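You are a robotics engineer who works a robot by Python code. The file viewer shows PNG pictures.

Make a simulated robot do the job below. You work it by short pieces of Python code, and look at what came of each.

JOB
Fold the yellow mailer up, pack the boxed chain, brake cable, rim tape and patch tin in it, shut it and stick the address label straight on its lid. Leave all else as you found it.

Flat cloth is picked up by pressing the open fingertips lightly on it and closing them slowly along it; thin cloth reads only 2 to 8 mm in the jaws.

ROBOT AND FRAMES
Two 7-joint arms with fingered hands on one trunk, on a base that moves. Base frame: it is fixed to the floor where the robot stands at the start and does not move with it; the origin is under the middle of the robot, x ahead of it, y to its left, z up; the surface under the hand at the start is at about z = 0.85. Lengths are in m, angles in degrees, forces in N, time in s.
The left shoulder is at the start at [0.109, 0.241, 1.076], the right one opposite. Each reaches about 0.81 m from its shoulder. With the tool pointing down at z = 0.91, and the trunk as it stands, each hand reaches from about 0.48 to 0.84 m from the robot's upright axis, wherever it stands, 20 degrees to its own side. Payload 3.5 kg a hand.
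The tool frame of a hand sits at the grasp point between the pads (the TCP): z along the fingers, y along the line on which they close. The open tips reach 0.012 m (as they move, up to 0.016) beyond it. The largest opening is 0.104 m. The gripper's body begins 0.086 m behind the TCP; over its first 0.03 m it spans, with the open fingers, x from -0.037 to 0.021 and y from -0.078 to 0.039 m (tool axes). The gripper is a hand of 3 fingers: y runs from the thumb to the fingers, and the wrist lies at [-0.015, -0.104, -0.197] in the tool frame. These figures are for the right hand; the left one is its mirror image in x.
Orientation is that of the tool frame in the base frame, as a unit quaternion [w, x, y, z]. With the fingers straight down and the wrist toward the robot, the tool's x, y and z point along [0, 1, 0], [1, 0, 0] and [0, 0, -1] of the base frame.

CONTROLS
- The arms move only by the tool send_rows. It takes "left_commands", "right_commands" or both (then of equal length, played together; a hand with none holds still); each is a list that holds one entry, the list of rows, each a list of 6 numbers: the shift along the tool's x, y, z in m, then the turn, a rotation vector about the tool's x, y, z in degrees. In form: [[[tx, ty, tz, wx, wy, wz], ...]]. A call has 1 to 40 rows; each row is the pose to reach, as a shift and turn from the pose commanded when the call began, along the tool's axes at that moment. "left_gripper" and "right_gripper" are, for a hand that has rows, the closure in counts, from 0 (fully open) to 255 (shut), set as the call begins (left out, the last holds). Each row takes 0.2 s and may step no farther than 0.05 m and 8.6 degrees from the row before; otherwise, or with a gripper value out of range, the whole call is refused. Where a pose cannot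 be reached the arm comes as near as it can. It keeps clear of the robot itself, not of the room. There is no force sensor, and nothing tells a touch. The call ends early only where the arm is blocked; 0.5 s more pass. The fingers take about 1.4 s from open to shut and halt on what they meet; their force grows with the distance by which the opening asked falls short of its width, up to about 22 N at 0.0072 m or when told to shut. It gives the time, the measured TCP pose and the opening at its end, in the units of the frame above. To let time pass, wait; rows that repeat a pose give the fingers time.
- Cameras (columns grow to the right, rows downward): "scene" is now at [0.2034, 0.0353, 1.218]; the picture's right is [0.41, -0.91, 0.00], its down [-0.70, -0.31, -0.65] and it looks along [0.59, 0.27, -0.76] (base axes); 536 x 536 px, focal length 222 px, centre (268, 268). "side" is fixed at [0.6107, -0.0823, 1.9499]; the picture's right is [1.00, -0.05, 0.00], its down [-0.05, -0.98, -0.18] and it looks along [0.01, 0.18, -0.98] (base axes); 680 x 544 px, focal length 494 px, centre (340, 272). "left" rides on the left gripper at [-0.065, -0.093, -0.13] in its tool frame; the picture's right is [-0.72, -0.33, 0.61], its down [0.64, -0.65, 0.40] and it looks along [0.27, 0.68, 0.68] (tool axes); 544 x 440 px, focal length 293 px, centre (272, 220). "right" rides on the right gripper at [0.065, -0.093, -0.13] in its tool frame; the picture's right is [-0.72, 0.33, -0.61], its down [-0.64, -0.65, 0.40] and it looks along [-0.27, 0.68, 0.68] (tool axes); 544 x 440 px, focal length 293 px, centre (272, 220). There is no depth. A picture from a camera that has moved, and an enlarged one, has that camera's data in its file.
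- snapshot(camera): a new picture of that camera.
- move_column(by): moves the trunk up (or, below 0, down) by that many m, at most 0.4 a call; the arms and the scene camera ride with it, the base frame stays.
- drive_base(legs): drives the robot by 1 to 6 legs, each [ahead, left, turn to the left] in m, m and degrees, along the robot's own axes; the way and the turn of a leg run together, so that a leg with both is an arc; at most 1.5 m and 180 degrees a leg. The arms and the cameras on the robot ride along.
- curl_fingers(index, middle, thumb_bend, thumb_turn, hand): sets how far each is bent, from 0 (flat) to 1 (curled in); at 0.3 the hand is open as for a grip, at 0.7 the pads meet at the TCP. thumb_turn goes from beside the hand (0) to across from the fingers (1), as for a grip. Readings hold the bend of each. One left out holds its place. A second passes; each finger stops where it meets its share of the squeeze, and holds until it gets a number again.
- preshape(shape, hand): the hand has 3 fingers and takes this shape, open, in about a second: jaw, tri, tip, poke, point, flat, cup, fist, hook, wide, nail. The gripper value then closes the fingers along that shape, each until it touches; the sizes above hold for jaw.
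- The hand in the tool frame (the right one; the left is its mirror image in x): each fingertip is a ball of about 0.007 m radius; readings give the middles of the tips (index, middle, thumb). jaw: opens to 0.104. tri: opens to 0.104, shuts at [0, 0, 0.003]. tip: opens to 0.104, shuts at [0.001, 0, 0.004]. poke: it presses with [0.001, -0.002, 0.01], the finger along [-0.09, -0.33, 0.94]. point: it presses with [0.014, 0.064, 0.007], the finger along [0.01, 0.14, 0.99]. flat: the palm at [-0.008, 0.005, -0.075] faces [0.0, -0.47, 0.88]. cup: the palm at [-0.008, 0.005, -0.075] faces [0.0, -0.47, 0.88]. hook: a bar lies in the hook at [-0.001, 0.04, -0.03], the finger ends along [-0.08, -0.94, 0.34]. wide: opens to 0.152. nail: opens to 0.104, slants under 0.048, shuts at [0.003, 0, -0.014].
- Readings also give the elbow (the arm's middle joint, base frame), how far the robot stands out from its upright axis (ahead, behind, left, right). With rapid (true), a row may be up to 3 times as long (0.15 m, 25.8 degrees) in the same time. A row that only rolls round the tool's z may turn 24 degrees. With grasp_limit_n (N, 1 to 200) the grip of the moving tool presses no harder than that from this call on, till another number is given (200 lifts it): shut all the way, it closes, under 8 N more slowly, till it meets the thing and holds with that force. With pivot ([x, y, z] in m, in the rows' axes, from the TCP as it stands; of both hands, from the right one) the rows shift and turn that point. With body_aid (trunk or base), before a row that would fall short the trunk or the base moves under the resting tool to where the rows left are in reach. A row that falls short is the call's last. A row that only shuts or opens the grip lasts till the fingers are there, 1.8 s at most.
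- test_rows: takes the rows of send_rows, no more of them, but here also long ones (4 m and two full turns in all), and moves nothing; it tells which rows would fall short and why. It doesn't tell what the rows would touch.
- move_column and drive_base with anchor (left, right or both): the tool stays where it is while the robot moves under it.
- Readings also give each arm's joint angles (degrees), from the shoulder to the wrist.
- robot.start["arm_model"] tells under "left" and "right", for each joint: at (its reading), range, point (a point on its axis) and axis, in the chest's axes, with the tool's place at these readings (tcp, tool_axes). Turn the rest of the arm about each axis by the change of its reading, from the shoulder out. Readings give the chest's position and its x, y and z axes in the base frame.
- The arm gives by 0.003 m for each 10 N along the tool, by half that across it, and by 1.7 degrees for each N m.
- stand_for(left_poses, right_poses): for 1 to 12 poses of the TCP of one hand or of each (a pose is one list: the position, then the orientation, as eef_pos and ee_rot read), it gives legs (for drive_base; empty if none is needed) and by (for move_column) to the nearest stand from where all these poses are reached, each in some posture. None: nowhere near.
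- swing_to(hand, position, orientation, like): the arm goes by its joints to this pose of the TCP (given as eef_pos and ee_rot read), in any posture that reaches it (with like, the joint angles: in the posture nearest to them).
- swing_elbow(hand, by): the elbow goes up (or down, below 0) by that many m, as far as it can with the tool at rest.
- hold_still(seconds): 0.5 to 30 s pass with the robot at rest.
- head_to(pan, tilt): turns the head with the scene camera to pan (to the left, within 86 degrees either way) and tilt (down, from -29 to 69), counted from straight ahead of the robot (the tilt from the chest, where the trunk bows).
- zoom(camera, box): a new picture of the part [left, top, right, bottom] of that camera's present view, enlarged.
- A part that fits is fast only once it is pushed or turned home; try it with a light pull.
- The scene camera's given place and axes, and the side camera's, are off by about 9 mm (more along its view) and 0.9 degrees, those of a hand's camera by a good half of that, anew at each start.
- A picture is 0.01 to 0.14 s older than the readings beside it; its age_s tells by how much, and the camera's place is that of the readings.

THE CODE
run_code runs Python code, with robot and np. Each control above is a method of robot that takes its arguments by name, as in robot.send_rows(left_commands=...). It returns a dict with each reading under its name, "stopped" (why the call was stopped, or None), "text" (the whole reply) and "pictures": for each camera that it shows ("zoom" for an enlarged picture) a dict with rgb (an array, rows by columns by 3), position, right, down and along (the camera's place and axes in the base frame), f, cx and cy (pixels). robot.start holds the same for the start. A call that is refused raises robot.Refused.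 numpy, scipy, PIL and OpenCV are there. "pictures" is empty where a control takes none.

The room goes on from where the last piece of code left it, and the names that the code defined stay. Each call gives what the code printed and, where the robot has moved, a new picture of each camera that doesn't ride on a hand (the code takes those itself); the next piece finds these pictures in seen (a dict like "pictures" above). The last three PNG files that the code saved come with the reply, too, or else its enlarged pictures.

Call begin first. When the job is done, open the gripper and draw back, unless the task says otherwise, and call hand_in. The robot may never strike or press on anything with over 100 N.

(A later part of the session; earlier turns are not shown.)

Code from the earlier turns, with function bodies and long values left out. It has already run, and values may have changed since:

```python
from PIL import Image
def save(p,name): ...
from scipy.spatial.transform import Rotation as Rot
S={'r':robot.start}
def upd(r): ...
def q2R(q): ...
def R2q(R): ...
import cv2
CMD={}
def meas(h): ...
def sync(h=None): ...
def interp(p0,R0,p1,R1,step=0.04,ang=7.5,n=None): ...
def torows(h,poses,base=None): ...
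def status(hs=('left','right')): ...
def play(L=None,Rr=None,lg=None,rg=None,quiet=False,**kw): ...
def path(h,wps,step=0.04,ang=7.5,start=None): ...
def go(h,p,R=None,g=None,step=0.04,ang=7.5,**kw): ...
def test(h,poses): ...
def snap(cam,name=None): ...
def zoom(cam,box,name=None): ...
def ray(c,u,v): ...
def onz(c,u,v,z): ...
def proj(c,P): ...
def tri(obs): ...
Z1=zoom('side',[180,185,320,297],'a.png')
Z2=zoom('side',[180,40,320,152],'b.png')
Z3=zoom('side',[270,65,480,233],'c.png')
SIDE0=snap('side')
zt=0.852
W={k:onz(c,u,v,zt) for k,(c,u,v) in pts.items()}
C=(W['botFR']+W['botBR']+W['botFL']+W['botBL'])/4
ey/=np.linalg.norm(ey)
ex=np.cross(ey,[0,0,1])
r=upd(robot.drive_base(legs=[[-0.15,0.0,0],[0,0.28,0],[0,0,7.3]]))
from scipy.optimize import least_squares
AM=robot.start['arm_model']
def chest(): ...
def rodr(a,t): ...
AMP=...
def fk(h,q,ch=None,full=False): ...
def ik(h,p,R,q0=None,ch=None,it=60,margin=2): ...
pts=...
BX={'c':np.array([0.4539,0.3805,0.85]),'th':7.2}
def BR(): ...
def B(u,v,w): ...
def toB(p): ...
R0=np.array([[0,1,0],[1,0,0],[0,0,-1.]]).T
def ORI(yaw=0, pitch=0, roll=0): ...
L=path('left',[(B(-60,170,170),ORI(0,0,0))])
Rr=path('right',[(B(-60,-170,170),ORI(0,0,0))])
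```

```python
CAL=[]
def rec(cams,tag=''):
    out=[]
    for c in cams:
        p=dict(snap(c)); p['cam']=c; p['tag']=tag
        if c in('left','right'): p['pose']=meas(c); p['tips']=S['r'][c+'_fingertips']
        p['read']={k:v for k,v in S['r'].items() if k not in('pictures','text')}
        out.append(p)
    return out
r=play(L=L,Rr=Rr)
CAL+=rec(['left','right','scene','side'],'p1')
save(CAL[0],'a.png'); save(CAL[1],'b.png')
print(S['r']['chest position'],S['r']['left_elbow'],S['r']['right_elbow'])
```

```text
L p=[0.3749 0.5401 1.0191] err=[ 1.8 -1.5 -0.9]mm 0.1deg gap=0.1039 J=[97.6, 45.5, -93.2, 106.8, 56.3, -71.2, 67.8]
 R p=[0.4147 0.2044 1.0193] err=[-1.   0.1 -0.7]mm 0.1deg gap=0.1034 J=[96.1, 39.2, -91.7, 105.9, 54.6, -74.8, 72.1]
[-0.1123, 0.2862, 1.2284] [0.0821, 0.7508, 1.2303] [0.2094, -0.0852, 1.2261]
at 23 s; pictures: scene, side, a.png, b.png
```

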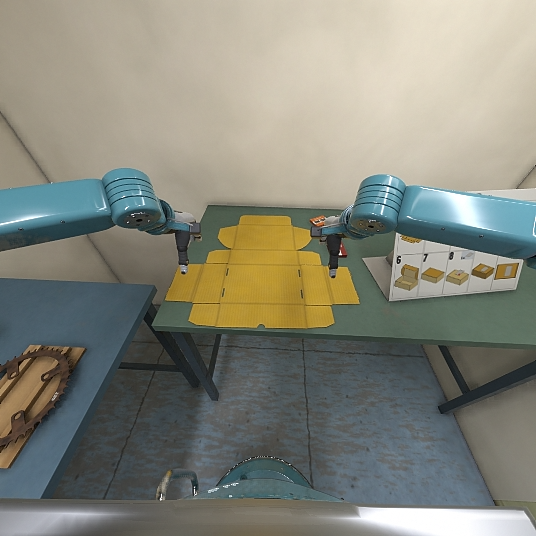

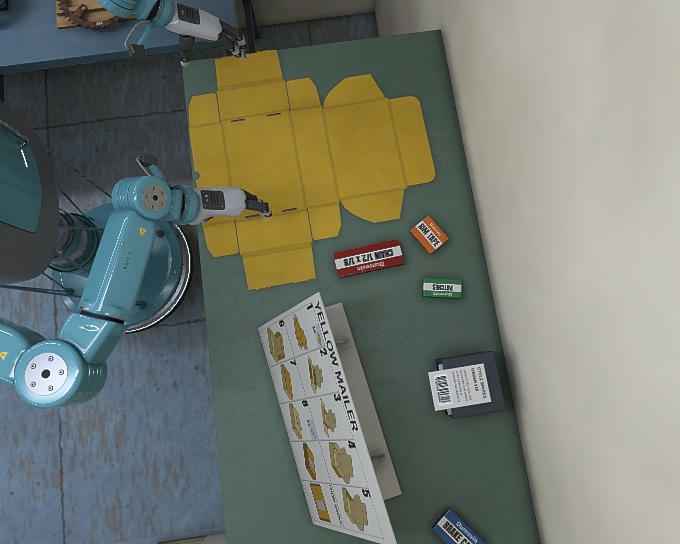

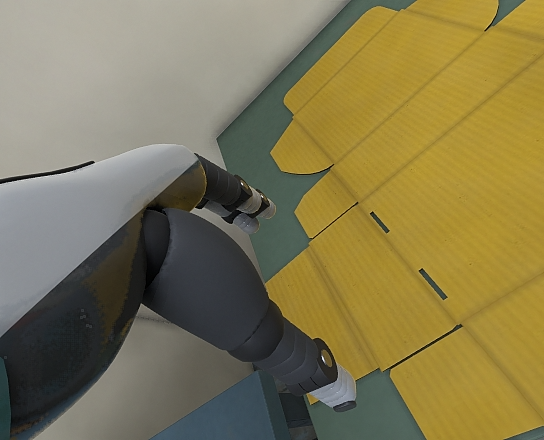

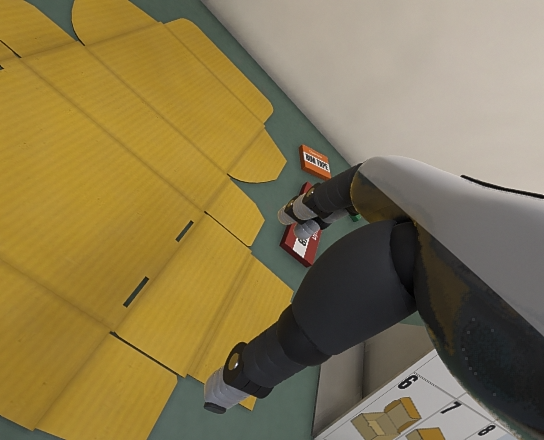

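```python
def both(pl,Rl,pr,Rr_,lg=None,rg=None,step=0.04,ang=7.5,**kw):
    a=path('left',[(pl,Rl)],step,ang); b=path('right',[(pr,Rr_)],step,ang); n=max(len(a),len(b))
    a=interp(*CMD['left'],*a[-1],n=n); b=interp(*CMD['right'],*b[-1],n=n)
    return play(L=a,Rr=b,lg=lg,rg=rg,**kw)
for tag,(pl,ol) in dict(p2=((-60,190,220),(-45,-15,0)),p3=((-40,130,230),(20,-20,0)),p4=((-40,150,100),(-10,0,0))).items():
    pr=(pl[0],-pl[1]+30,pl[2]); orr=(-ol[0],ol[1],-ol[2])
    t1=test('left',[(B(*pl),ORI(*ol))]); t2=test('right',[(B(*pr),ORI(*orr))]); print(t1[:60],t2[:60])
    both(B(*pl),ORI(*ol),B(*pr),ORI(*orr))
    upd(robot.hold_still(seconds=0.5))
    CAL+=rec(['left','right'],tag)
ims=[c['rgb'] for c in CAL[4:]]
Image.fromarray(np.vstack([np.hstack(ims[i:i+2]) for i in (0,2,4)])).save('a.png')
```

```text
every row is in reach
left fingertips at the last pose, as n every row is in reach
right fingertips at the last pose, as 
 L p=[0.3686 0.5598 1.0717] err=[-2.  -1.7  1.7]mm 0.3deg gap=0.1039 J=[102.1, 41.5, -87.3, 82.7, 95.1, -74.9, -3.9]
 R p=[0.4138 0.214  1.0683] err=[-0.6 -0.2 -1.7]mm 0.4deg gap=0.1034 J=[101.1, 32.4, -86.0, 82.0, 91.6, -75.1, 4.8]
every row is in reach
left fingertips at the last pose, as n every row is in reach
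right fingertips at the last pose, as 
 L p=[0.3984 0.5048 1.0805] err=[0.5 0.3 0.5]mm 0.3deg gap=0.1039 J=[108.6, 25.9, -95.6, 75.5, 84.9, -86.5, 69.7]
 R p=[0.4253 0.2752 1.0791] err=[-1.4 -1.1 -0.9]mm 0.4deg gap=0.1034 J=[106.6, 15.1, -92.7, 69.4, 83.1, -88.9, 73.9]
every row is in reach
left fingertips at the last pose, as n every row is in reach
right fingertips at the last pose, as 
 L p=[0.3934 0.5232 0.9506] err=[-2.  -1.1  0.6]mm 0.3deg gap=0.1039 J=[95.8, 40.9, -104.3, 98.6, 53.6, -53.8, 62.8]
 R p=[0.4268 0.2566 0.9493] err=[-2.5  0.2 -0.7]mm 0.5deg gap=0.1034 J=[95.0, 29.7, -103.4, 95.2, 51.8, -58.7, 70.0]
at 30 s; pictures: scene, side, a.png
```

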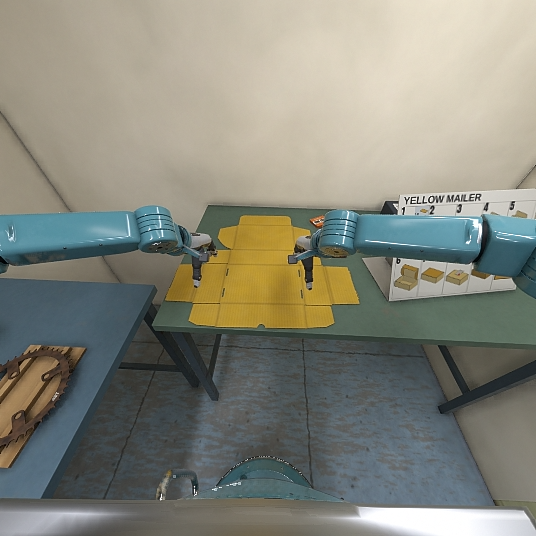

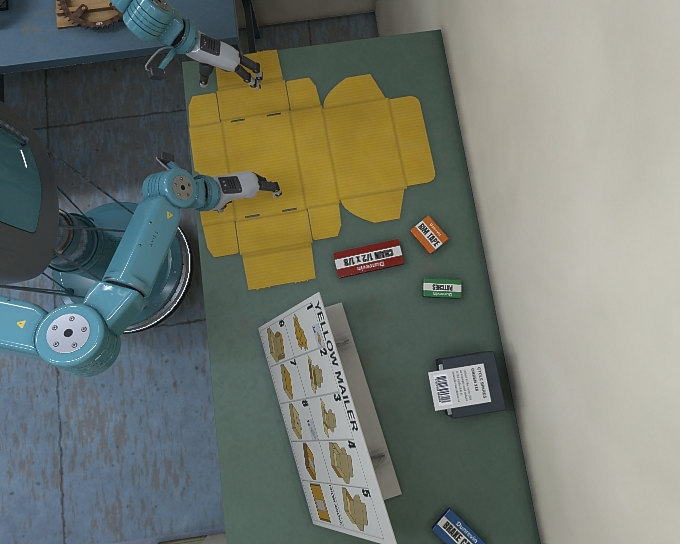

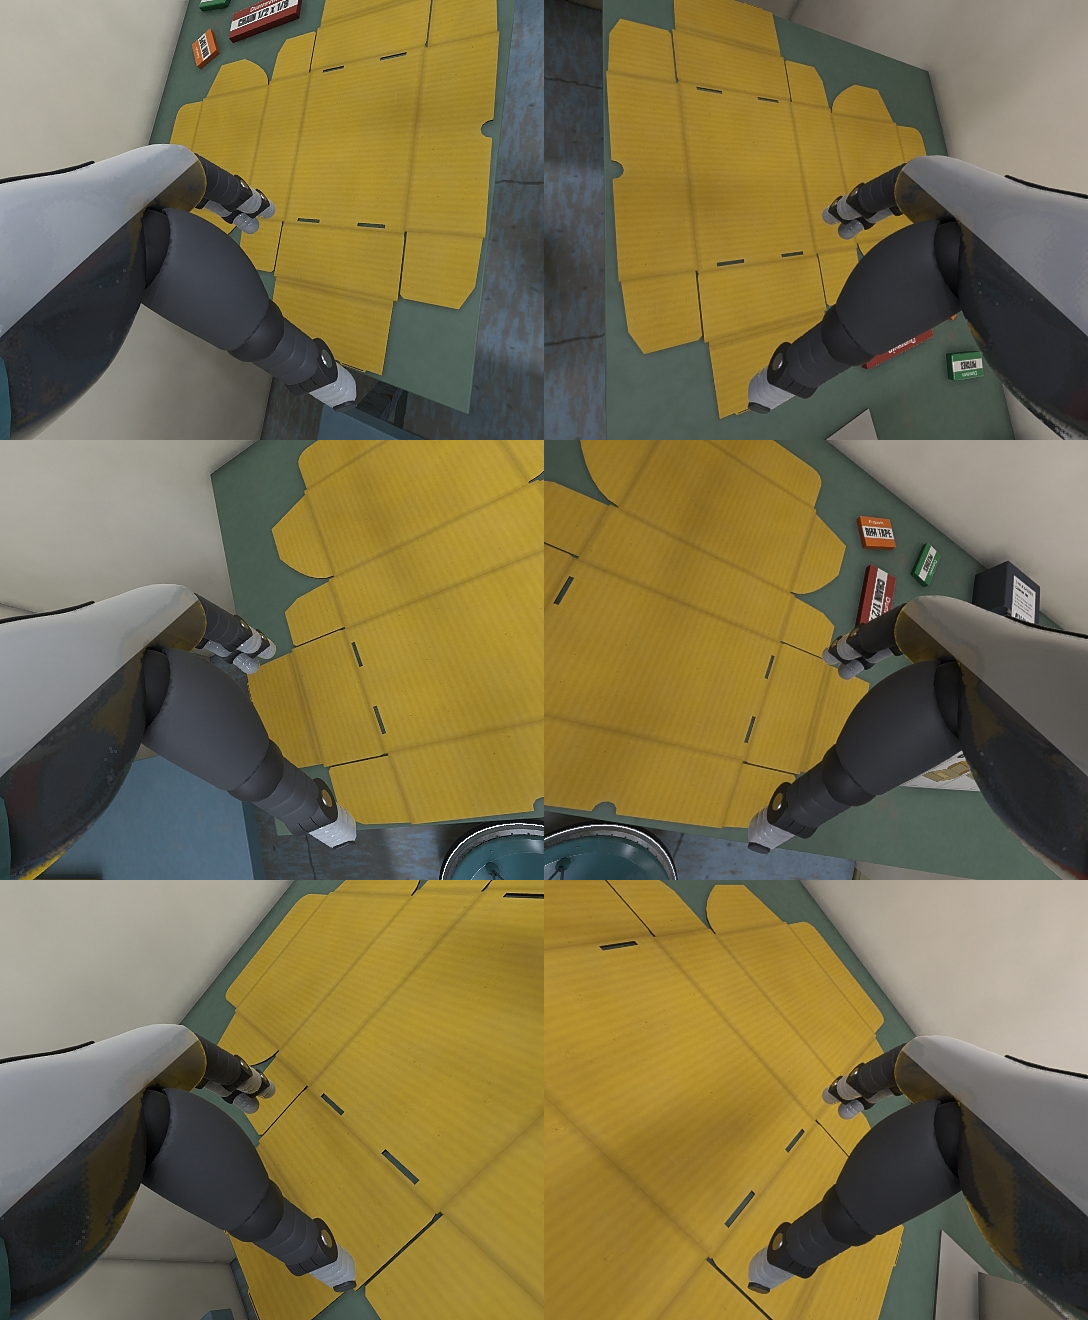

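```python
import pickle
def projN(c,P):
    d=np.asarray(P,float)-np.array(c['position']); w=d@np.array(c['along'])
    return np.stack([c['cx']+c['f']*(d@np.array(c['right']))/w, c['cy']+c['f']*(d@np.array(c['down']))/w],-1),w
def yel(rgb):
    a=rgb.astype(np.float32); return np.clip(((a[...,0]+a[...,1])/2-a[...,2])/100,0,1.0).astype(np.float32)
def patch(c,img,P0,half,res=0.0004):
    n=int(half/res); g=np.arange(-n,n+1)*res
    X,Y=np.meshgrid(g,g); P=np.stack([P0[0]+X,P0[1]+Y,np.full_like(X,P0[2])],-1)
    uv,w=projN(c,P); uv=uv-0.5
    return cv2.remap(img,uv[...,0].astype(np.float32),uv[...,1].astype(np.float32),cv2.INTER_LINEAR,borderValue=-1)
fe=[]
for s in (1,-1):
    fe+=[(-44,s*120,.024),(43,s*120,.024),(-85,s*128,.014),(85,s*128,.014),(-86,s*203,.016),(86,s*203,.016),(-148,s*190,.022),(148,s*190,.022),(163,s*122,.016),(289,s*185,.018),(318,s*115,.016),(385,s*105,.02),(-76,s*288,.014),(76,s*288,.014)]
fe+=[(-155,0,.018)]
FP=[B(u,v,2) for u,v,_ in fe]
refs=[Z1,Z2,Z3,SIDE0]
for c in refs: c['cam']='side'
views=CAL+[dict(SIDE0)]
def obs_for(c,corr=None):
    out={}
    im=yel(c['rgb'])
    for i,(P,f) in enumerate(zip(FP,fe)):
        T=None
        for rc in refs:
            t=patch(rc,yel(rc['rgb']),P,f[2])
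            if t.min()>=0 and not (rc is Z2 and f[0]<-140 and f[1]<195): T=t;break
        if T is None or (f[0]<-140 and 100<f[1]): 
            T=patch(CAL[3],yel(CAL[3]['rgb']),P,f[2])
        A=patch(c,im,P,f[2]+0.025)
        m=cv2.matchTemplate(A,T,cv2.TM_CCOEFF_NORMED); _,mx,_,loc=cv2.minMaxLoc(m)
        off=(np.array(loc)-(np.array(m.shape[::-1])-1)/2)*0.0004
        sub=A[loc[1]:loc[1]+T.shape[0],loc[0]:loc[0]+T.shape[1]]
        if mx>0.85 and sub.min()>=0:
            out[i]=(proj(c,P+[off[0],off[1],0]),mx,off)
    return out
OB=[obs_for(c) for c in CAL]
for c,o in zip(CAL,OB):
    print(c['cam'],c['tag'],len(o),np.round(np.median([x[2] for x in o.values()],0)*1000,1) if o else None, np.round(np.std([x[2] for x in o.values()],0)*1000,1) if o else None)
```

```text
left p1 12 [-12.8 -16. ] [ 2.5 10.5]
right p1 16 [ -4.  -13.4] [0.6 1.9]
scene p1 19 [-2.8 -7.2] [4.3 3.9]
side p1 23 [0. 0.] [0.1 0.1]
left p2 22 [-13.6 -10.2] [3.8 7.6]
right p2 21 [ -1.2 -13.2] [2.6 9.7]
left p3 13 [ -7.6 -17.6] [ 2.9 11.5]
right p3 16 [ -7.4 -11.2] [2.  9.1]
left p4 11 [-12.8 -14.4] [3.2 4.4]
right p4 14 [ -5.  -13.2] [ 3.2 13.2]
at 30 s; pictures: none, as the robot has not moved
```

```python
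CAMS=['left','right','scene','side']
COR={k:np.zeros(6) for k in CAMS}
def corr(c,x=None,cam=None):
    if x is None: x=COR[cam or c['cam']]
    Rc=np.array([c['right'],c['down'],c['along']],float).T
    R2=Rc@Rot.from_rotvec(x[3:]).as_matrix()
    d=dict(c); d['position']=np.array(c['position'])+Rc@x[:3]; d['right'],d['down'],d['along']=R2.T; return d
def BA(views,OB,FP0,extra=None):
    n=len(FP0)
    def res(x):
        out=[]; P=x[25:].reshape(n,3)
        for c,o in zip(views,OB):
            k=CAMS.index(c['cam']); cc=corr(c,x[6*k:6*k+6]); idx=list(o)
            if not idx: continue
            uv,w=projN(cc,P[idx]); out.append(((uv-np.array([o[i][0] for i in idx]))/0.6).ravel())
        return np.concatenate(out)
    def full(x):
        r=res(x); r=np.sign(r)*np.sqrt(4*np.log1p(r*r/4))
        pr=[x[6*k:6*k+6]/(np.r_[[.003]*3,[.006]*3] if k<2 else np.r_[[.006]*3,[.01]*3]) for k in range(4)]
        P=x[25:].reshape(n,3)
        e=[extra(x)] if extra else []
        return np.concatenate([r]+pr+[(P[:,2]-x[24])/0.002,(P[:,:2]-np.array(FP0)[:,:2]).ravel()/0.05]+e)
    x0=np.r_[np.concatenate([COR[k] for k in CAMS]),0.852,np.array(FP0).ravel()]
    x0[25::3]-=0.006; x0[26::3]-=0.012
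    s=least_squares(full,x0,x_scale=0.003); return s,res(s.x)*0.6
s,rr=BA(CAL,OB,FP)
print('median abs px',np.median(np.abs(rr)),(np.abs(rr)>2).mean())
for k in range(4): print(CAMS[k],s.x[6*k:6*k+3]*1000,np.degrees(s.x[6*k+3:6*k+6]))
print('z',s.x[24]); cov=np.linalg.inv(s.jac.T@s.jac); print('sd',np.sqrt(np.diag(cov))[:28]*1000)
P=s.x[25:].reshape(-1,3)
for f,p in zip(fe,P): print(f[:2],np.round(toB(p),1))
```

```text
median abs px 0.19344440138762312 0.0658682634730539
left [-4.9166 -0.9027  0.8659] [-0.1461 -0.2637 -0.2045]
right [-0.33   -3.6504 -3.5158] [-0.0261 -0.2976 -0.2625]
scene [  1.2159  -0.3679 -12.164 ] [-0.1926  0.0808 -0.8411]
side [-1.6005 -1.2285 -1.0156] [-0.468  -0.1464 -0.0846]
z 0.8521330396675543
sd [0.9272 0.9228 0.8031 1.9044 1.7749 1.4855 0.8068 0.8924 0.7287 1.7401 1.4796 1.3956 3.0771 2.6842 1.6792 3.406  3.8797 2.557  4.1966 4.0348 2.6468 3.5089
 3.5024 1.6741 0.7814 0.4607 0.4579 1.2091]
(-44, 120) [-50.  111.1   2.5]
(43, 120) [ 36.3 111.1   2.2]
(-85, 128) [-85.  128.    2.1]
(85, 128) [ 78.4 119.6   1.9]
(-86, 203) [-92.2 193.6   1.8]
(86, 203) [ 79.1 193.3   2.1]
(-148, 190) [-153.7  180.     2.3]
(148, 190) [140.6 180.5   1.9]
(163, 122) [156.4 113.1   1.7]
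(289, 185) [281.6 175.5   1.9]
(318, 115) [311.2 106.2   1.5]
(385, 105) [377.9  96.1   1.7]
(-76, 288) [-82.2 277.4   2.4]
(76, 288) [ 68.2 277.6   2.1]
(-44, -120) [ -49.8 -127.5    2.1]
(43, -120) [  37.  -127.7    2.3]
(-85, -128) [ -91.1 -135.3    2. ]
(85, -128) [  78.7 -135.1    2.4]
(-86, -203) [ -91.5 -210.6    1.7]
(86, -203) [  80.  -210.3    2.5]
(-148, -190) [-154.1 -197.3    2.1]
(148, -190) [ 141.9 -196.7    2.3]
(163, -122) [ 157.2 -128.8    0.6]
(289, -185) [ 282.6 -192.3    2.8]
(318, -115) [ 311.9 -122.6    1.9]
(385, -105) [ 378.5 -112.7    2.6]
(-76, -288) [ -82.2 -295.8    3.2]
(76, -288) [  70.4 -295.1    2.8]
(-155, 0) [-161.2   -7.7    2.4]
at 30 s; pictures: none, as the robot has not moved
```

```python
for k in range(4): COR[CAMS[k]]=s.x[6*k:6*k+6].copy()
BX['c']=B(-6.4,-8.3,0); BX['th']=7.27; print(BX)
def snap(cam,name=None):
    p=dict(robot.snapshot(camera=cam)['pictures'][cam]); p['cam']=cam
    if name: save(p,name)
    return corr(p)
def zoom(cam,box,name=None):
    p=dict(robot.zoom(camera=cam,box=[int(b) for b in box])['pictures']['zoom']); p['cam']=cam
    if name: save(p,name)
    return corr(p)
W={k:onz(corr(c,cam='side'),u,v,0.852) for k,(c,u,v) in pts.items()} if isinstance(pts,dict) else None
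print(type(pts))
a=zoom('left',[330,240,470,353],'a.png')
b=zoom('right',[150,330,290,440],'b.png')
c=zoom('scene',[150,200,380,350],'c.png')
```

```text
{'c': array([0.4486, 0.3715, 0.85  ]), 'th': 7.27}
<class 'numpy.ndarray'>
at 30 s; pictures: a.png, b.png, c.png
```

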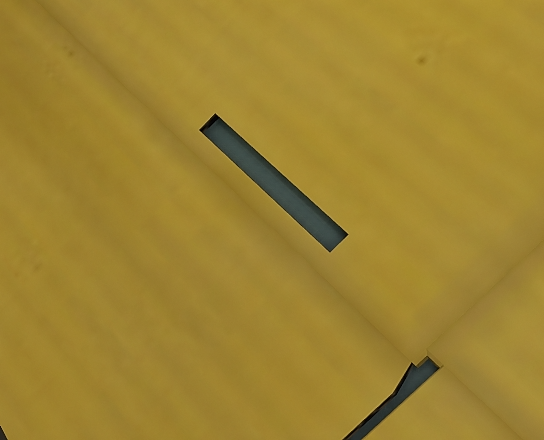

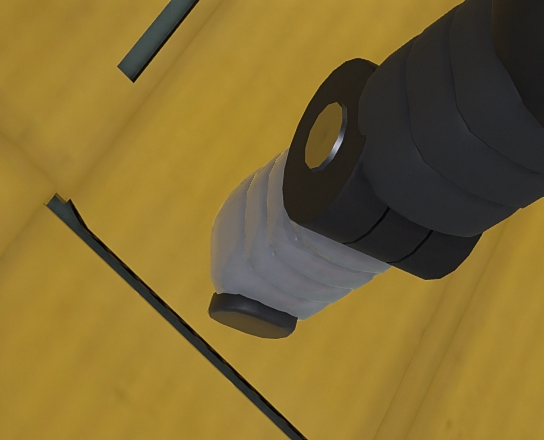

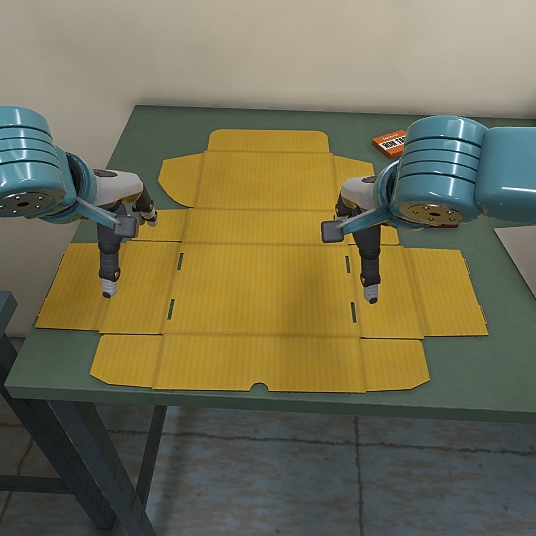

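```python
pl,Rl=B(-40,260,230),ORI(0,0,0)
pr,Rr_=B(-120,-80,300),ORI(90,0,0)
print(test('right',path('right',[(pr,Rr_)]))[:300])
both(pl,Rl,pr,Rr_)
upd(robot.head_to(pan=0,tilt=20))
def sh(shape,h):
    r=upd(robot.preshape(shape=shape,hand=h)); return r
def grip(h,g,n=1,**kw):
    P=[CMD[h]]*n
    return play(L=P,lg=g,quiet=True,**kw) if h=='left' else play(Rr=P,rg=g,quiet=True,**kw)
def tips(h):
    p,R=meas(h); return np.array([p+R@np.array(t) for t in S['r'][h+'_fingertips']])
def zat(cam,P,size,name=None):
    c=snap(cam); uv,w=projN(c,P); hw=size/2*c['f']/w; H,Wd=c['rgb'].shape[:2]; hh=hw*H/Wd
    box=[max(0,uv[0]-hw),max(0,uv[1]-hh),min(Wd,uv[0]+hw),min(H,uv[1]+hh)]
    return zoom(cam,box,name)
ims=[]
for shape,g in (('jaw',0),('nail',0),('nail',150),('nail',200),('nail',255),('poke',None)):
    if shape!=S['r']['right_shape']: sh(shape,'right')
    if g is not None: grip('right',g,3)
    print(shape,g,S['r']['right_finger_gap'],S['r']['right_bend'],S['r']['right_fingertips'])
    z=zat('scene',meas('right')[0]+[0,0,0.05],0.24); ims.append(z)
Image.fromarray(np.vstack([np.hstack([z['rgb'] for z in ims[i:i+3]]) for i in (0,3)])).save('a.png')
```

```text
every row is in reach
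right fingertips at the last pose, as now bent (base frame): [[0.325, 0.334, 1.146], [0.342, 0.337, 1.145], [0.346, 0.219, 1.147]]
 L p=[0.3757 0.6236 1.0808] err=[-0.3 -0.7  0.8]mm 0.3deg gap=0.1039 J=[110.1, 54.8, -99.2, 102.2, 69.6, -66.1, 52.7]
 R p=[0.3383 0.2777 1.1494] err=[-1.4  0.8 -0.6]mm 0.6deg gap=0.1034 J=[105.6, 32.3, -81.8, 86.3, 118.6, -72.8, -35.7]
jaw 0 0.1034 [0.3, 0.3, 0.3, 0.97] [[0.0059, 0.0584, 0.0033], [-0.0109, 0.0588, 0.0039], [-0.0001, -0.0589, 0.0024]]
nail 0 0.1037 [0.3, 0.93, 0.3, 0.97] [[0.0005, 0.0588, 0.0013], [-0.009, -0.0046, -0.0474], [-0.0001, -0.0589, 0.0024]]
nail 150 0.043 [0.63, 0.93, 0.41, 1.0] [[0.0006, 0.0284, -0.0139], [-0.009, -0.0046, -0.0474], [0.0008, -0.0288, -0.015]]
nail 200 0.0224 [0.71, 0.93, 0.5, 1.0] [[0.0021, 0.019, -0.0135], [-0.009, -0.0046, -0.0474], [0.0015, -0.0188, -0.0145]]
nail 255 0.0 [0.76, 0.95, 0.51, 1.0] [[0.0043, 0.0045, -0.0133], [-0.0089, -0.0039, -0.0514], [0.0025, -0.0071, -0.0147]]
poke None 0.0 [0.68, 0.91, 1.0, 0.92] [[0.0016, 0.0041, 0.0036], [-0.009, -0.0025, -0.0437], [0.0119, 0.0005, -0.0371]]
at 43 s; pictures: scene, side, a.png
```

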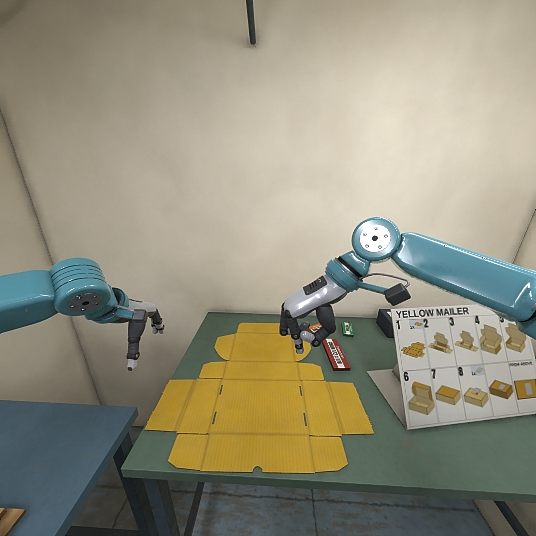

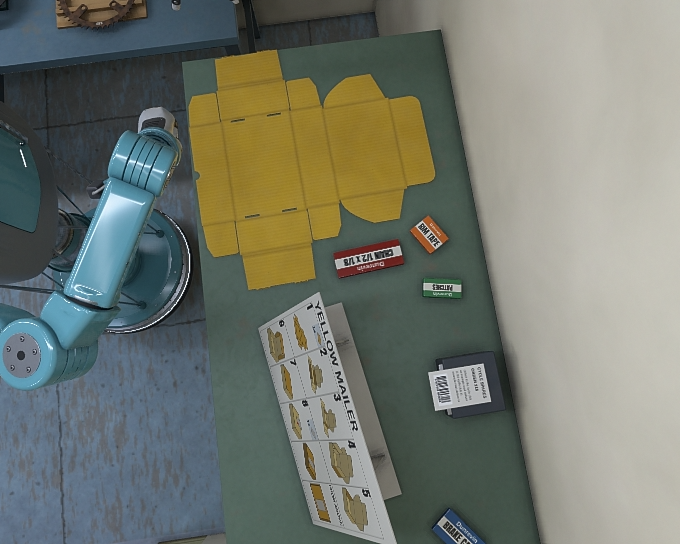

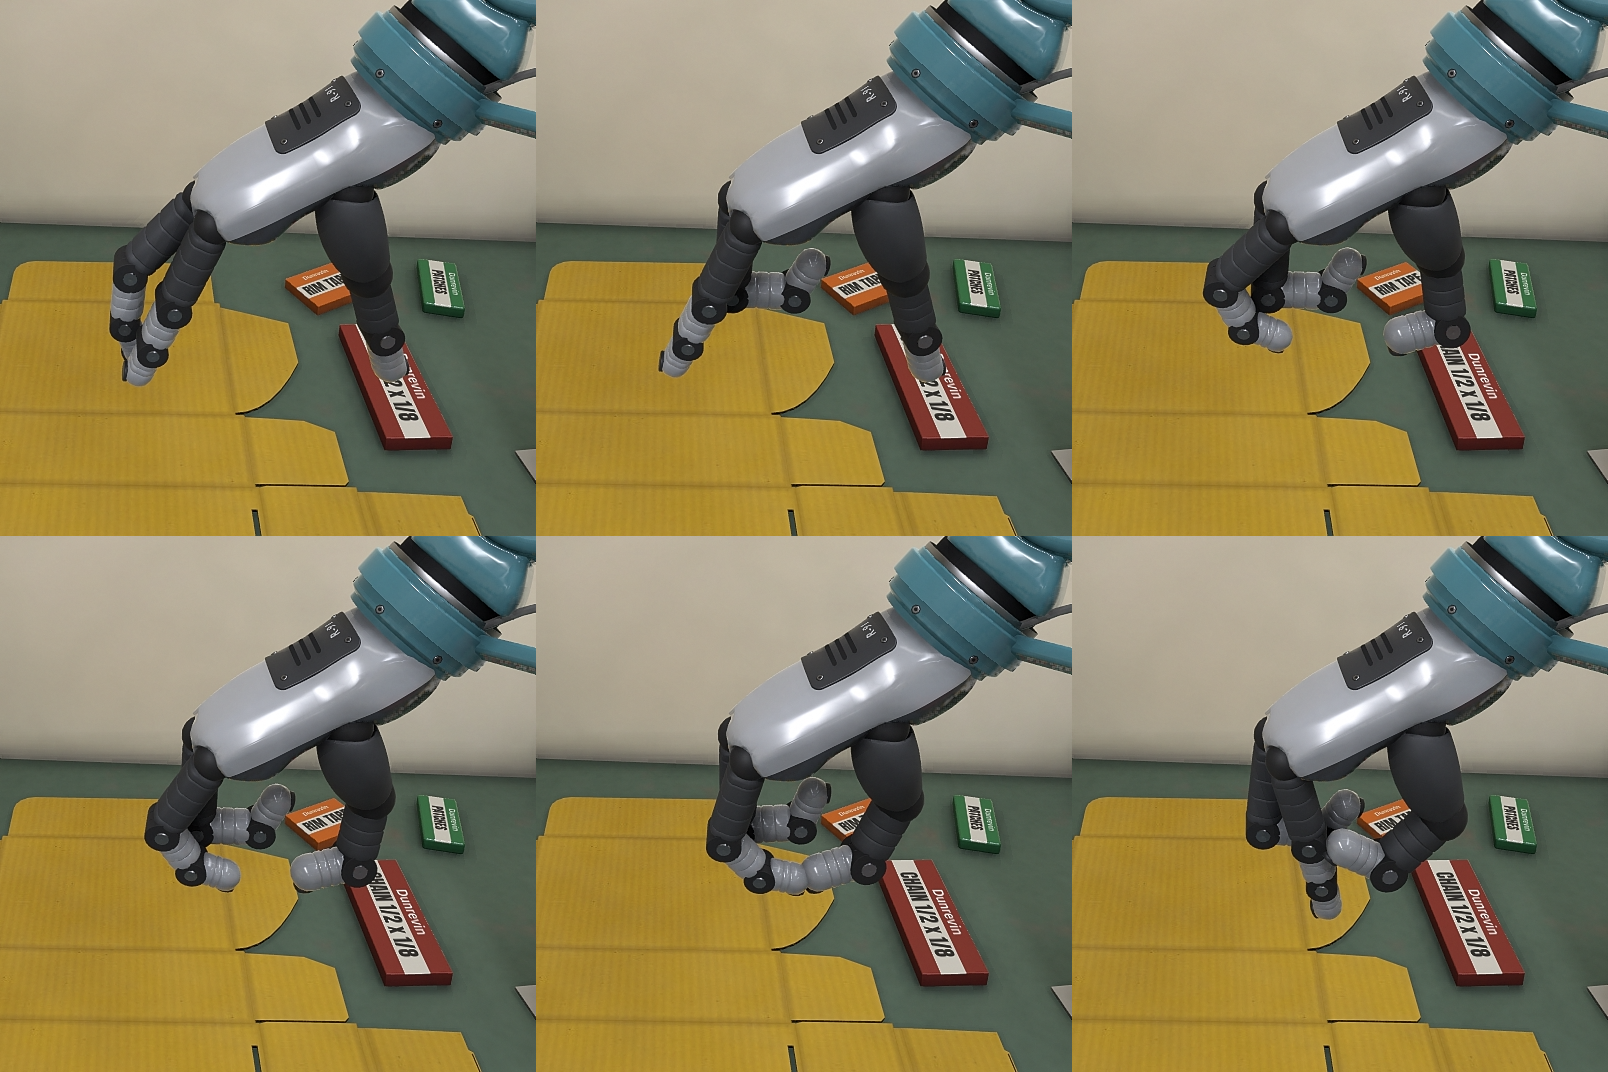

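```python
def reach(h,poses,ch=None,q0=None):
    q=q0; worst=0; 
    for p,R in poses:
        q,ep,er,pts_=ik(h,p,R,q,ch); worst=max(worst,ep+er)
    return round(worst,1),np.round(q),np.round(toB(pts_[3]))
def settle(h,p,R,n=2,tol=0.0006,g=None):
    # trim the commanded pose so the measured pose meets the wanted one (free air only)
    for i in range(n):
        pm,Rm=meas(h); e=p-pm; eR=R@Rm.T
        if np.linalg.norm(e)<tol and Rot.from_matrix(eR).magnitude()<0.005: break
        pc,Rc=CMD[h]; P=[(pc+e,eR@Rc)]
        play(L=P,quiet=True) if h=='left' else play(Rr=P,quiet=True)
def tb(h): return np.round([toB(t) for t in tips(h)],1)
sh('jaw','right')
upd(robot.head_to(pan=5,tilt=38))
both(B(-20,50,60),ORI(-90),B(-230,-120,150),ORI(0))
go('left',B(-20,50,22),step=0.02)
for w in range(18,6,-1):
    go('left',B(-20,50,w),quiet=True)
    print(w,np.round(toB(meas('left')[0]),1),np.array(S['r']['left_fingertips']).ravel()*1000,tb('left')[:,2])
    if w<13 and toB(meas('left')[0])[2]-w>3.5: break
```

```text
L p=[0.4233 0.4174 0.9109] err=[ 0.9 -1.1  0.9]mm 0.3deg gap=0.1039 J=[81.8, 12.8, -84.7, 42.4, 114.5, -65.1, -71.0]
 R p=[0.2331 0.2232 0.9999] err=[-2.5 -0.1 -0.1]mm 0.4deg gap=0.0984 J=[104.1, 34.9, -105.8, 142.0, 49.7, -90.2, 110.3]
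 L p=[0.423  0.4179 0.8724] err=[ 0.6 -0.6  0.4]mm 0.4deg gap=0.1039 J=[78.0, 9.2, -83.3, 34.6, 113.8, -64.3, -76.7]
18 [-20.1  48.7  18.7] [ -6.   58.7   3.6  11.5  58.3   4.1  -0.5 -58.6   2.4] [15.3 14.8 16.1]
17 [-19.2  49.   18.5] [ -6.   58.7   3.6  11.5  58.3   4.1  -0.5 -58.6   2.4] [15.1 14.7 15.9]
16 [-19.8  48.5  17.1] [ -6.   58.7   3.6  11.5  58.3   4.1  -0.5 -58.6   2.4] [13.7 13.3 14.5]
15 [-20.2  49.7  16.6] [ -6.   58.7   3.6  11.5  58.3   4.1  -0.5 -58.6   2.4] [13.2 12.7 14. ]
14 [-20.8  50.   14.9] [ -6.   58.7   3.6  11.5  58.3   4.1  -0.5 -58.6   2.4] [11.5 11.  12.3]
13 [-19.6  48.7  14. ] [ -6.   58.7   3.6  11.5  58.3   4.1  -0.5 -58.6   2.4] [10.6 10.2 11.4]
12 [-19.6  48.7  13.8] [ -6.   58.7   3.6  11.5  58.3   4.1  -0.5 -58.6   2.4] [10.4 10.  11.2]
11 [-19.5  48.6  13.5] [ -6.   58.7   3.6  11.5  58.3   4.1  -0.5 -58.6   2.4] [10.5 10.  10.5]
10 [-21.4  50.   13.7] [ -6.   58.7   3.6  11.5  58.3   4.1  -0.5 -58.6   2.4] [10.7 10.2 10.7]
at 53 s; pictures: scene, side
```

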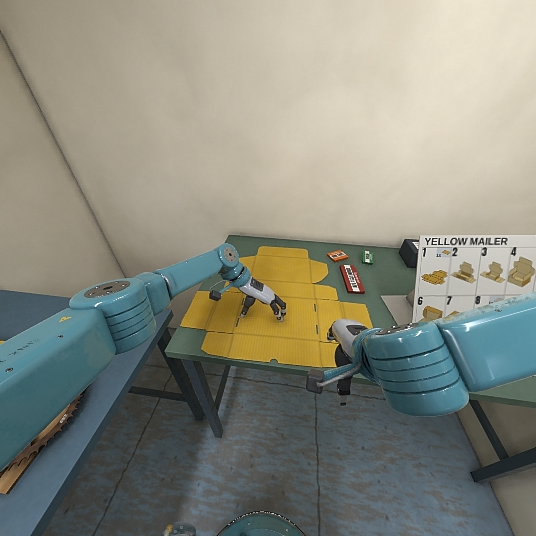

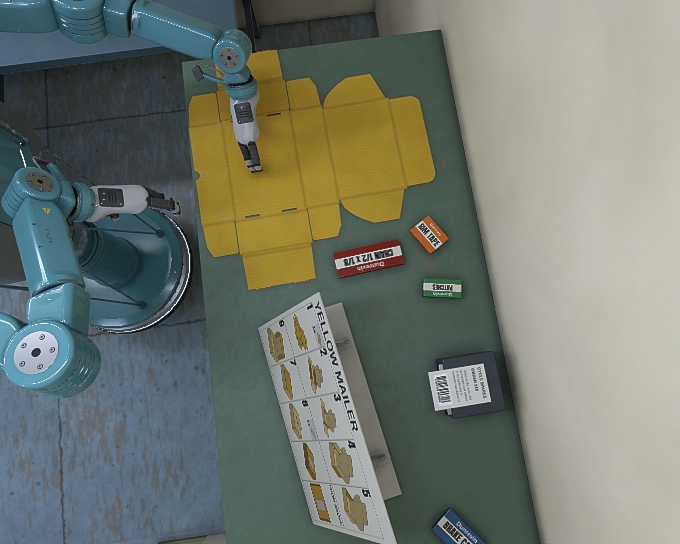

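```python
c1=corr(CAL[2]); sd=corr(SIDE0,cam='side')
# instruction board corners, from the earlier scene view (pan 0, tilt 45) and the side view
for nm,a,b in (('TL',(399,196),(319,292)),('BL',(388,300),(259,329)),('BR',(517,290),(313,524)),('foot',(362,258),(342,303))):
    P,e=tri([(c1,*a),(sd,*b)]); print(nm,P,np.round(toB(P)),e)
print([np.round(toB(onz(corr(c,cam='side'),u,v,0.85))) for c,u,v in ((Z2,10,108),(Z1,114,540),(SIDE0,226,540),(SIDE0,441,30))])
both(B(-20,50,12),ORI(-90),B(-200,-170,200),ORI(0))
go('left',B(-75,50,12),step=0.005)
print(S['r']['right_finger_gap'],S['r']['right_bend'])
```

```text
TL [0.5764 0.0302 1.1101] [  84. -355.  260.] [array([-0.2, -0.1]), array([-0.1,  0.2])]
BL [ 0.4324 -0.0091  0.8542] [ -64. -375.    4.] [array([0.9, 0.5]), array([ 0.7, -1.1])]
BR [ 0.5342 -0.419   0.8534] [ -15. -795.    3.] [array([-0.1, -0. ]), array([-0.1,  0.1])]
foot [0.6172 0.0384 0.8504] [ 125. -352.    0.] [array([0.2, 0.1]), array([ 0.1, -0.3])]
[array([-156.,  297.,    0.]), array([-178., -283.,    0.]), array([-198., -795.,    0.]), array([483., 271.,   0.])]
 L p=[0.4218 0.4181 0.8643] err=[-0.6 -0.4  2.3]mm 0.5deg gap=0.1036 J=[76.9, 8.2, -82.5, 32.4, 113.7, -64.2, -78.6]
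 R p=[0.2705 0.177  1.0491] err=[-1.2 -0.5 -0.9]mm 0.3deg gap=0.0984 J=[111.0, 49.0, -101.3, 140.5, 58.8, -84.1, 94.5]
 L p=[0.3679 0.4109 0.8636] err=[ 0.  -0.7  1.6]mm 0.5deg gap=0.1036 J=[76.8, 23.0, -89.1, 64.9, 109.5, -53.4, -61.1]
0.0984 [0.3, 0.3, 0.33, 0.97]
at 56 s; pictures: scene, side
```

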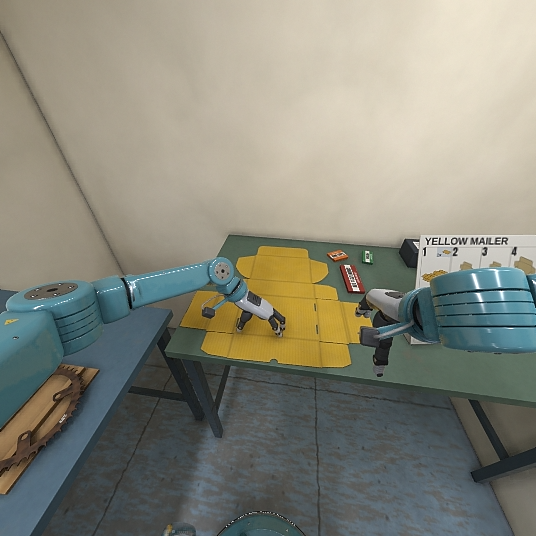

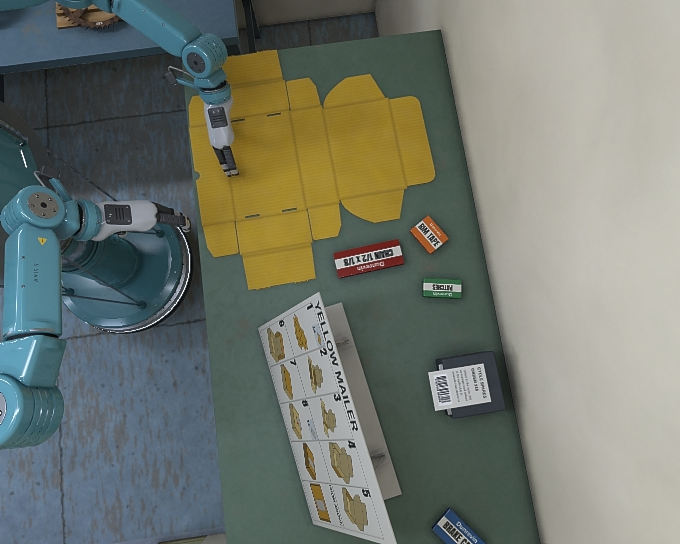

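```python
go('left',B(-75,50,25),quiet=True); go('left',B(-25,60,25),quiet=True); go('left',B(-25,60,12.5))
sh('nail','right'); grip('right',150,3); print(S['r']['right_fingertips'],S['r']['right_bend'])
r=upd(robot.curl_fingers(index=0.15,hand='right')); print(S['r']['right_fingertips'],S['r']['right_bend'],S['r']['right_shape'])
def tipgo_pose(h,i,P,R):
    t=np.array(S['r'][h+'_fingertips'][i]) if isinstance(i,int) else np.array(i)
    return (np.array(P)-R@t,R)
pp=tipgo_pose('right',2,B(-182,-70,25),ORI(0))
print(test('right',path('right',[pp])))
go('right',*pp); settle('right',*pp); print(tb('right'))
zat('left',tips('right')[2],0.1,'a.png'); zat('right',tips('right')[2],0.08,'b.png');
```

```text
L p=[0.4168 0.426  0.8635] err=[ 0.6 -1.8  1. ]mm 0.4deg gap=0.1038 J=[76.9, 11.8, -83.2, 38.2, 113.2, -63.3, -76.3]
[[0.0012, 0.0293, -0.0138], [-0.0088, -0.0042, -0.0468], [0.0017, -0.0302, -0.016]] [0.63, 0.93, 0.4, 1.0]
[[0.0069, 0.0414, -0.0047], [-0.0088, -0.0042, -0.0468], [0.0017, -0.0302, -0.016]] [0.46, 0.93, 0.4, 1.0] fingers
every row is in reach
right fingertips at the last pose, as now bent (base frame): [[0.346, 0.294, 0.863], [0.303, 0.272, 0.905], [0.276, 0.278, 0.873]]
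 R p=[0.305  0.2827 0.8588] err=[-2.1  1.6 -0.2]mm 0.3deg gap=0.0809 J=[85.6, 22.3, -112.8, 111.0, 31.8, -76.3, 106.0]
[[ -71.1  -62.3   16.5]
 [-154.1  -80.3   55.9]
 [-180.3  -70.    25.3]]
at 65 s; pictures: scene, side, a.png, b.png
```

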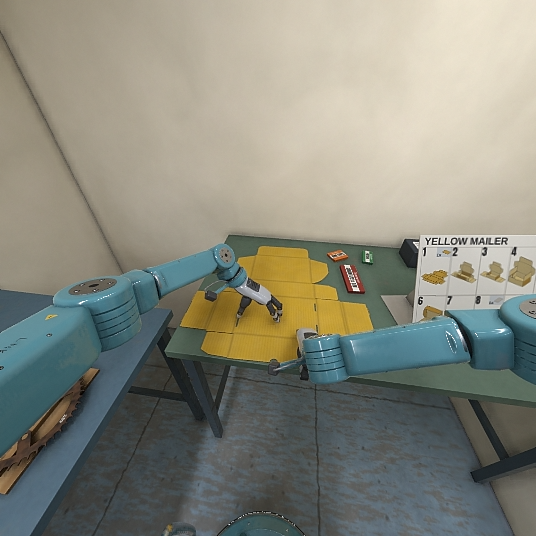

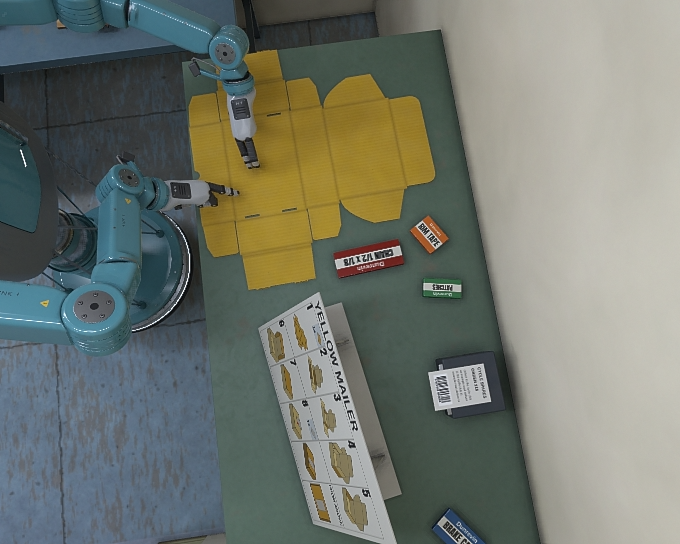

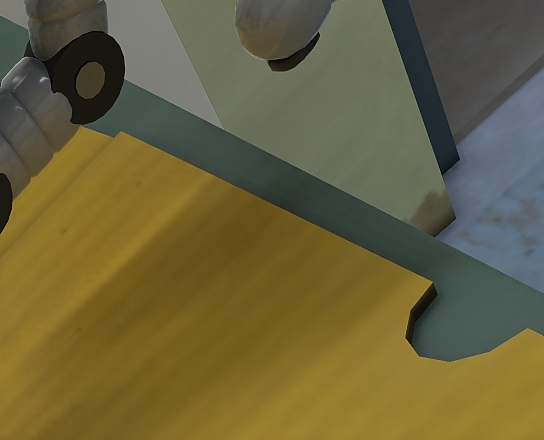

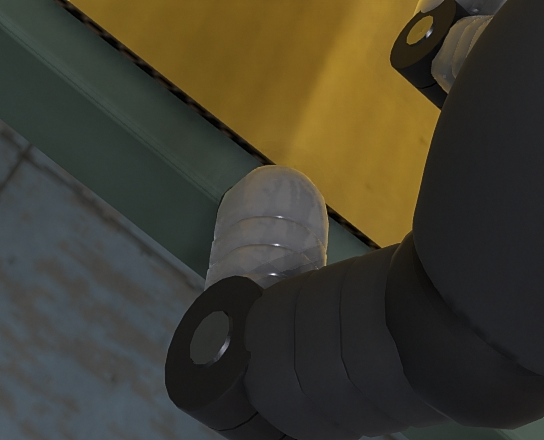

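```python
def wait(t=0.5): return upd(robot.hold_still(seconds=t))
def fsettle(h,mx=6):
    for i in range(mx):
        a=np.array(S['r'][h+'_fingertips']); wait(0.5)
        if np.abs(np.array(S['r'][h+'_fingertips'])-a).max()<0.0004: break
def curl(h,**k):
    upd(robot.curl_fingers(hand=h,**k)); fsettle(h); print(h,S['r'][h+'_bend'],S['r'][h+'_fingertips'])
def sh(shape,h):
    upd(robot.preshape(shape=shape,hand=h)); fsettle(h)
def tgo(h,i,uvw,R,st=False,**kw):
    pp=tipgo_pose(h,i,B(*uvw),R); r=go(h,*pp,**kw)
    if st: settle(h,*pp)
    return r
tgo('right',2,(-190,-100,70),ORI(0))
curl('right',index=0.93)
tgo('right',2,(-170,-100,20),ORI(0),st=True); print(tb('right'))
p0,Rh=CMD['right']
for d in range(4,16):
    go('right',p0-[0,0,d/1000],quiet=True); t=tb('right')[2]; print(d,t,20-d)
    if t[2]-(20-d)>1.6: break
zat('left',tips('right')[2],0.06,'a.png'); zat('right',tips('right')[2],0.08,'b.png');
```

```text
R p=[0.3027 0.2509 0.9041] err=[-0.2  0.5  0.1]mm 0.3deg gap=0.0945 J=[91.5, 29.8, -111.1, 120.4, 36.2, -78.1, 103.8]
right [0.89, 0.93, 0.4, 1.0] [[0.004, -0.017, -0.0355], [-0.0088, -0.0042, -0.0468], [0.0017, -0.0302, -0.016]]
 R p=[0.3227 0.2538 0.8538] err=[-0.1  0.9 -0.2]mm 0.4deg gap=0.0192 J=[86.1, 27.5, -113.7, 111.0, 31.1, -71.8, 103.2]
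[[-153.9  -95.7   50.6]
 [-143.8 -108.8   52.6]
 [-170.   -98.1   22. ]]
4 [-170.3  -97.6   18. ] 16
at 73 s; pictures: scene, side, a.png, b.png
```

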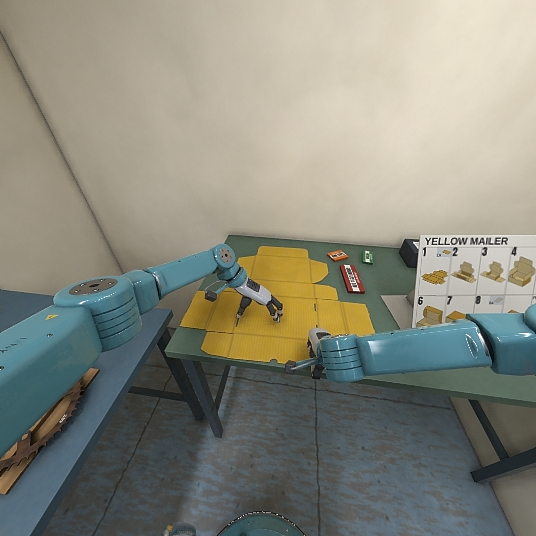

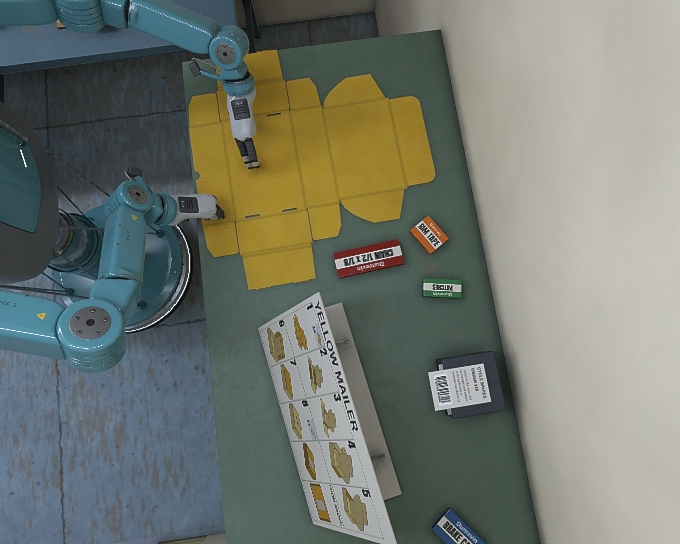

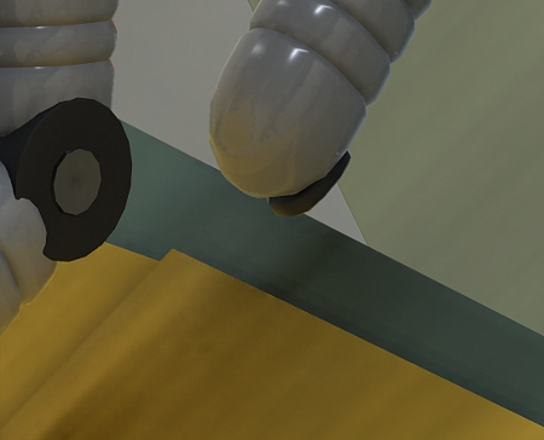

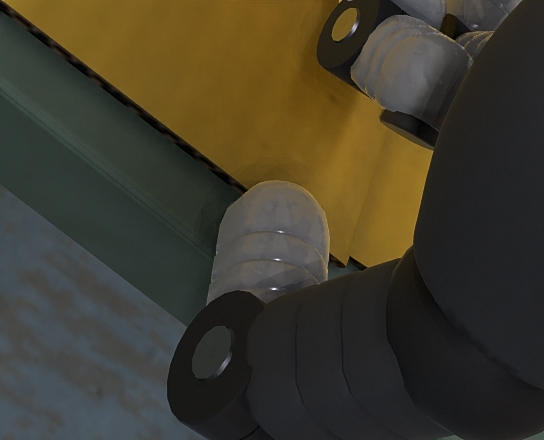

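```python
def touch(h,d,mx=0.02,step=0.001,lag=0.0018,verbose=False):
    d=np.array(d,float); d/=np.linalg.norm(d); p0,R=CMD[h]; hist=[meas(h)[0]@d]
    for k in range(1,int(mx/step)+1):
        r=go(h,p0+d*step*k,R,quiet=True); hist.append(meas(h)[0]@d)
        if verbose: print(k,round((hist[-1]-hist[0])*1000,1))
        if r['stopped']: return True
        if k>=3 and 3*step-(hist[-1]-hist[-4])>lag+0.0004: return True
    return False
print(touch('right',[0,0,-1],0.016,verbose=True)); print(tb('right')); status()
zat('left',tips('right')[2],0.06,'a.png'); zat('right',tips('right')[2],0.08,'b.png');
```

```text
1 1.3
2 2.2
3 4.6
4 4.8
5 5.5
6 6.4
7 6.6
8 9.0
9 9.3
10 9.5
11 9.5
True
[[-154.6  -96.8   37.1]
 [-144.5 -109.9   39.2]
 [-169.4 -101.3    8. ]]
 L p=[0.4167 0.427  0.8652] err=[ 0.5 -0.8  2.7]mm 0.1deg gap=0.1036 J=[77.8, 11.9, -86.4, 38.3, 116.0, -62.3, -76.5]
 R p=[0.3219 0.2537 0.8424] err=[-1.9 -0.3  1.8]mm 0.4deg gap=0.019 J=[85.0, 26.9, -114.5, 109.3, 29.8, -70.2, 104.1]
at 79 s; pictures: scene, side, a.png, b.png
```

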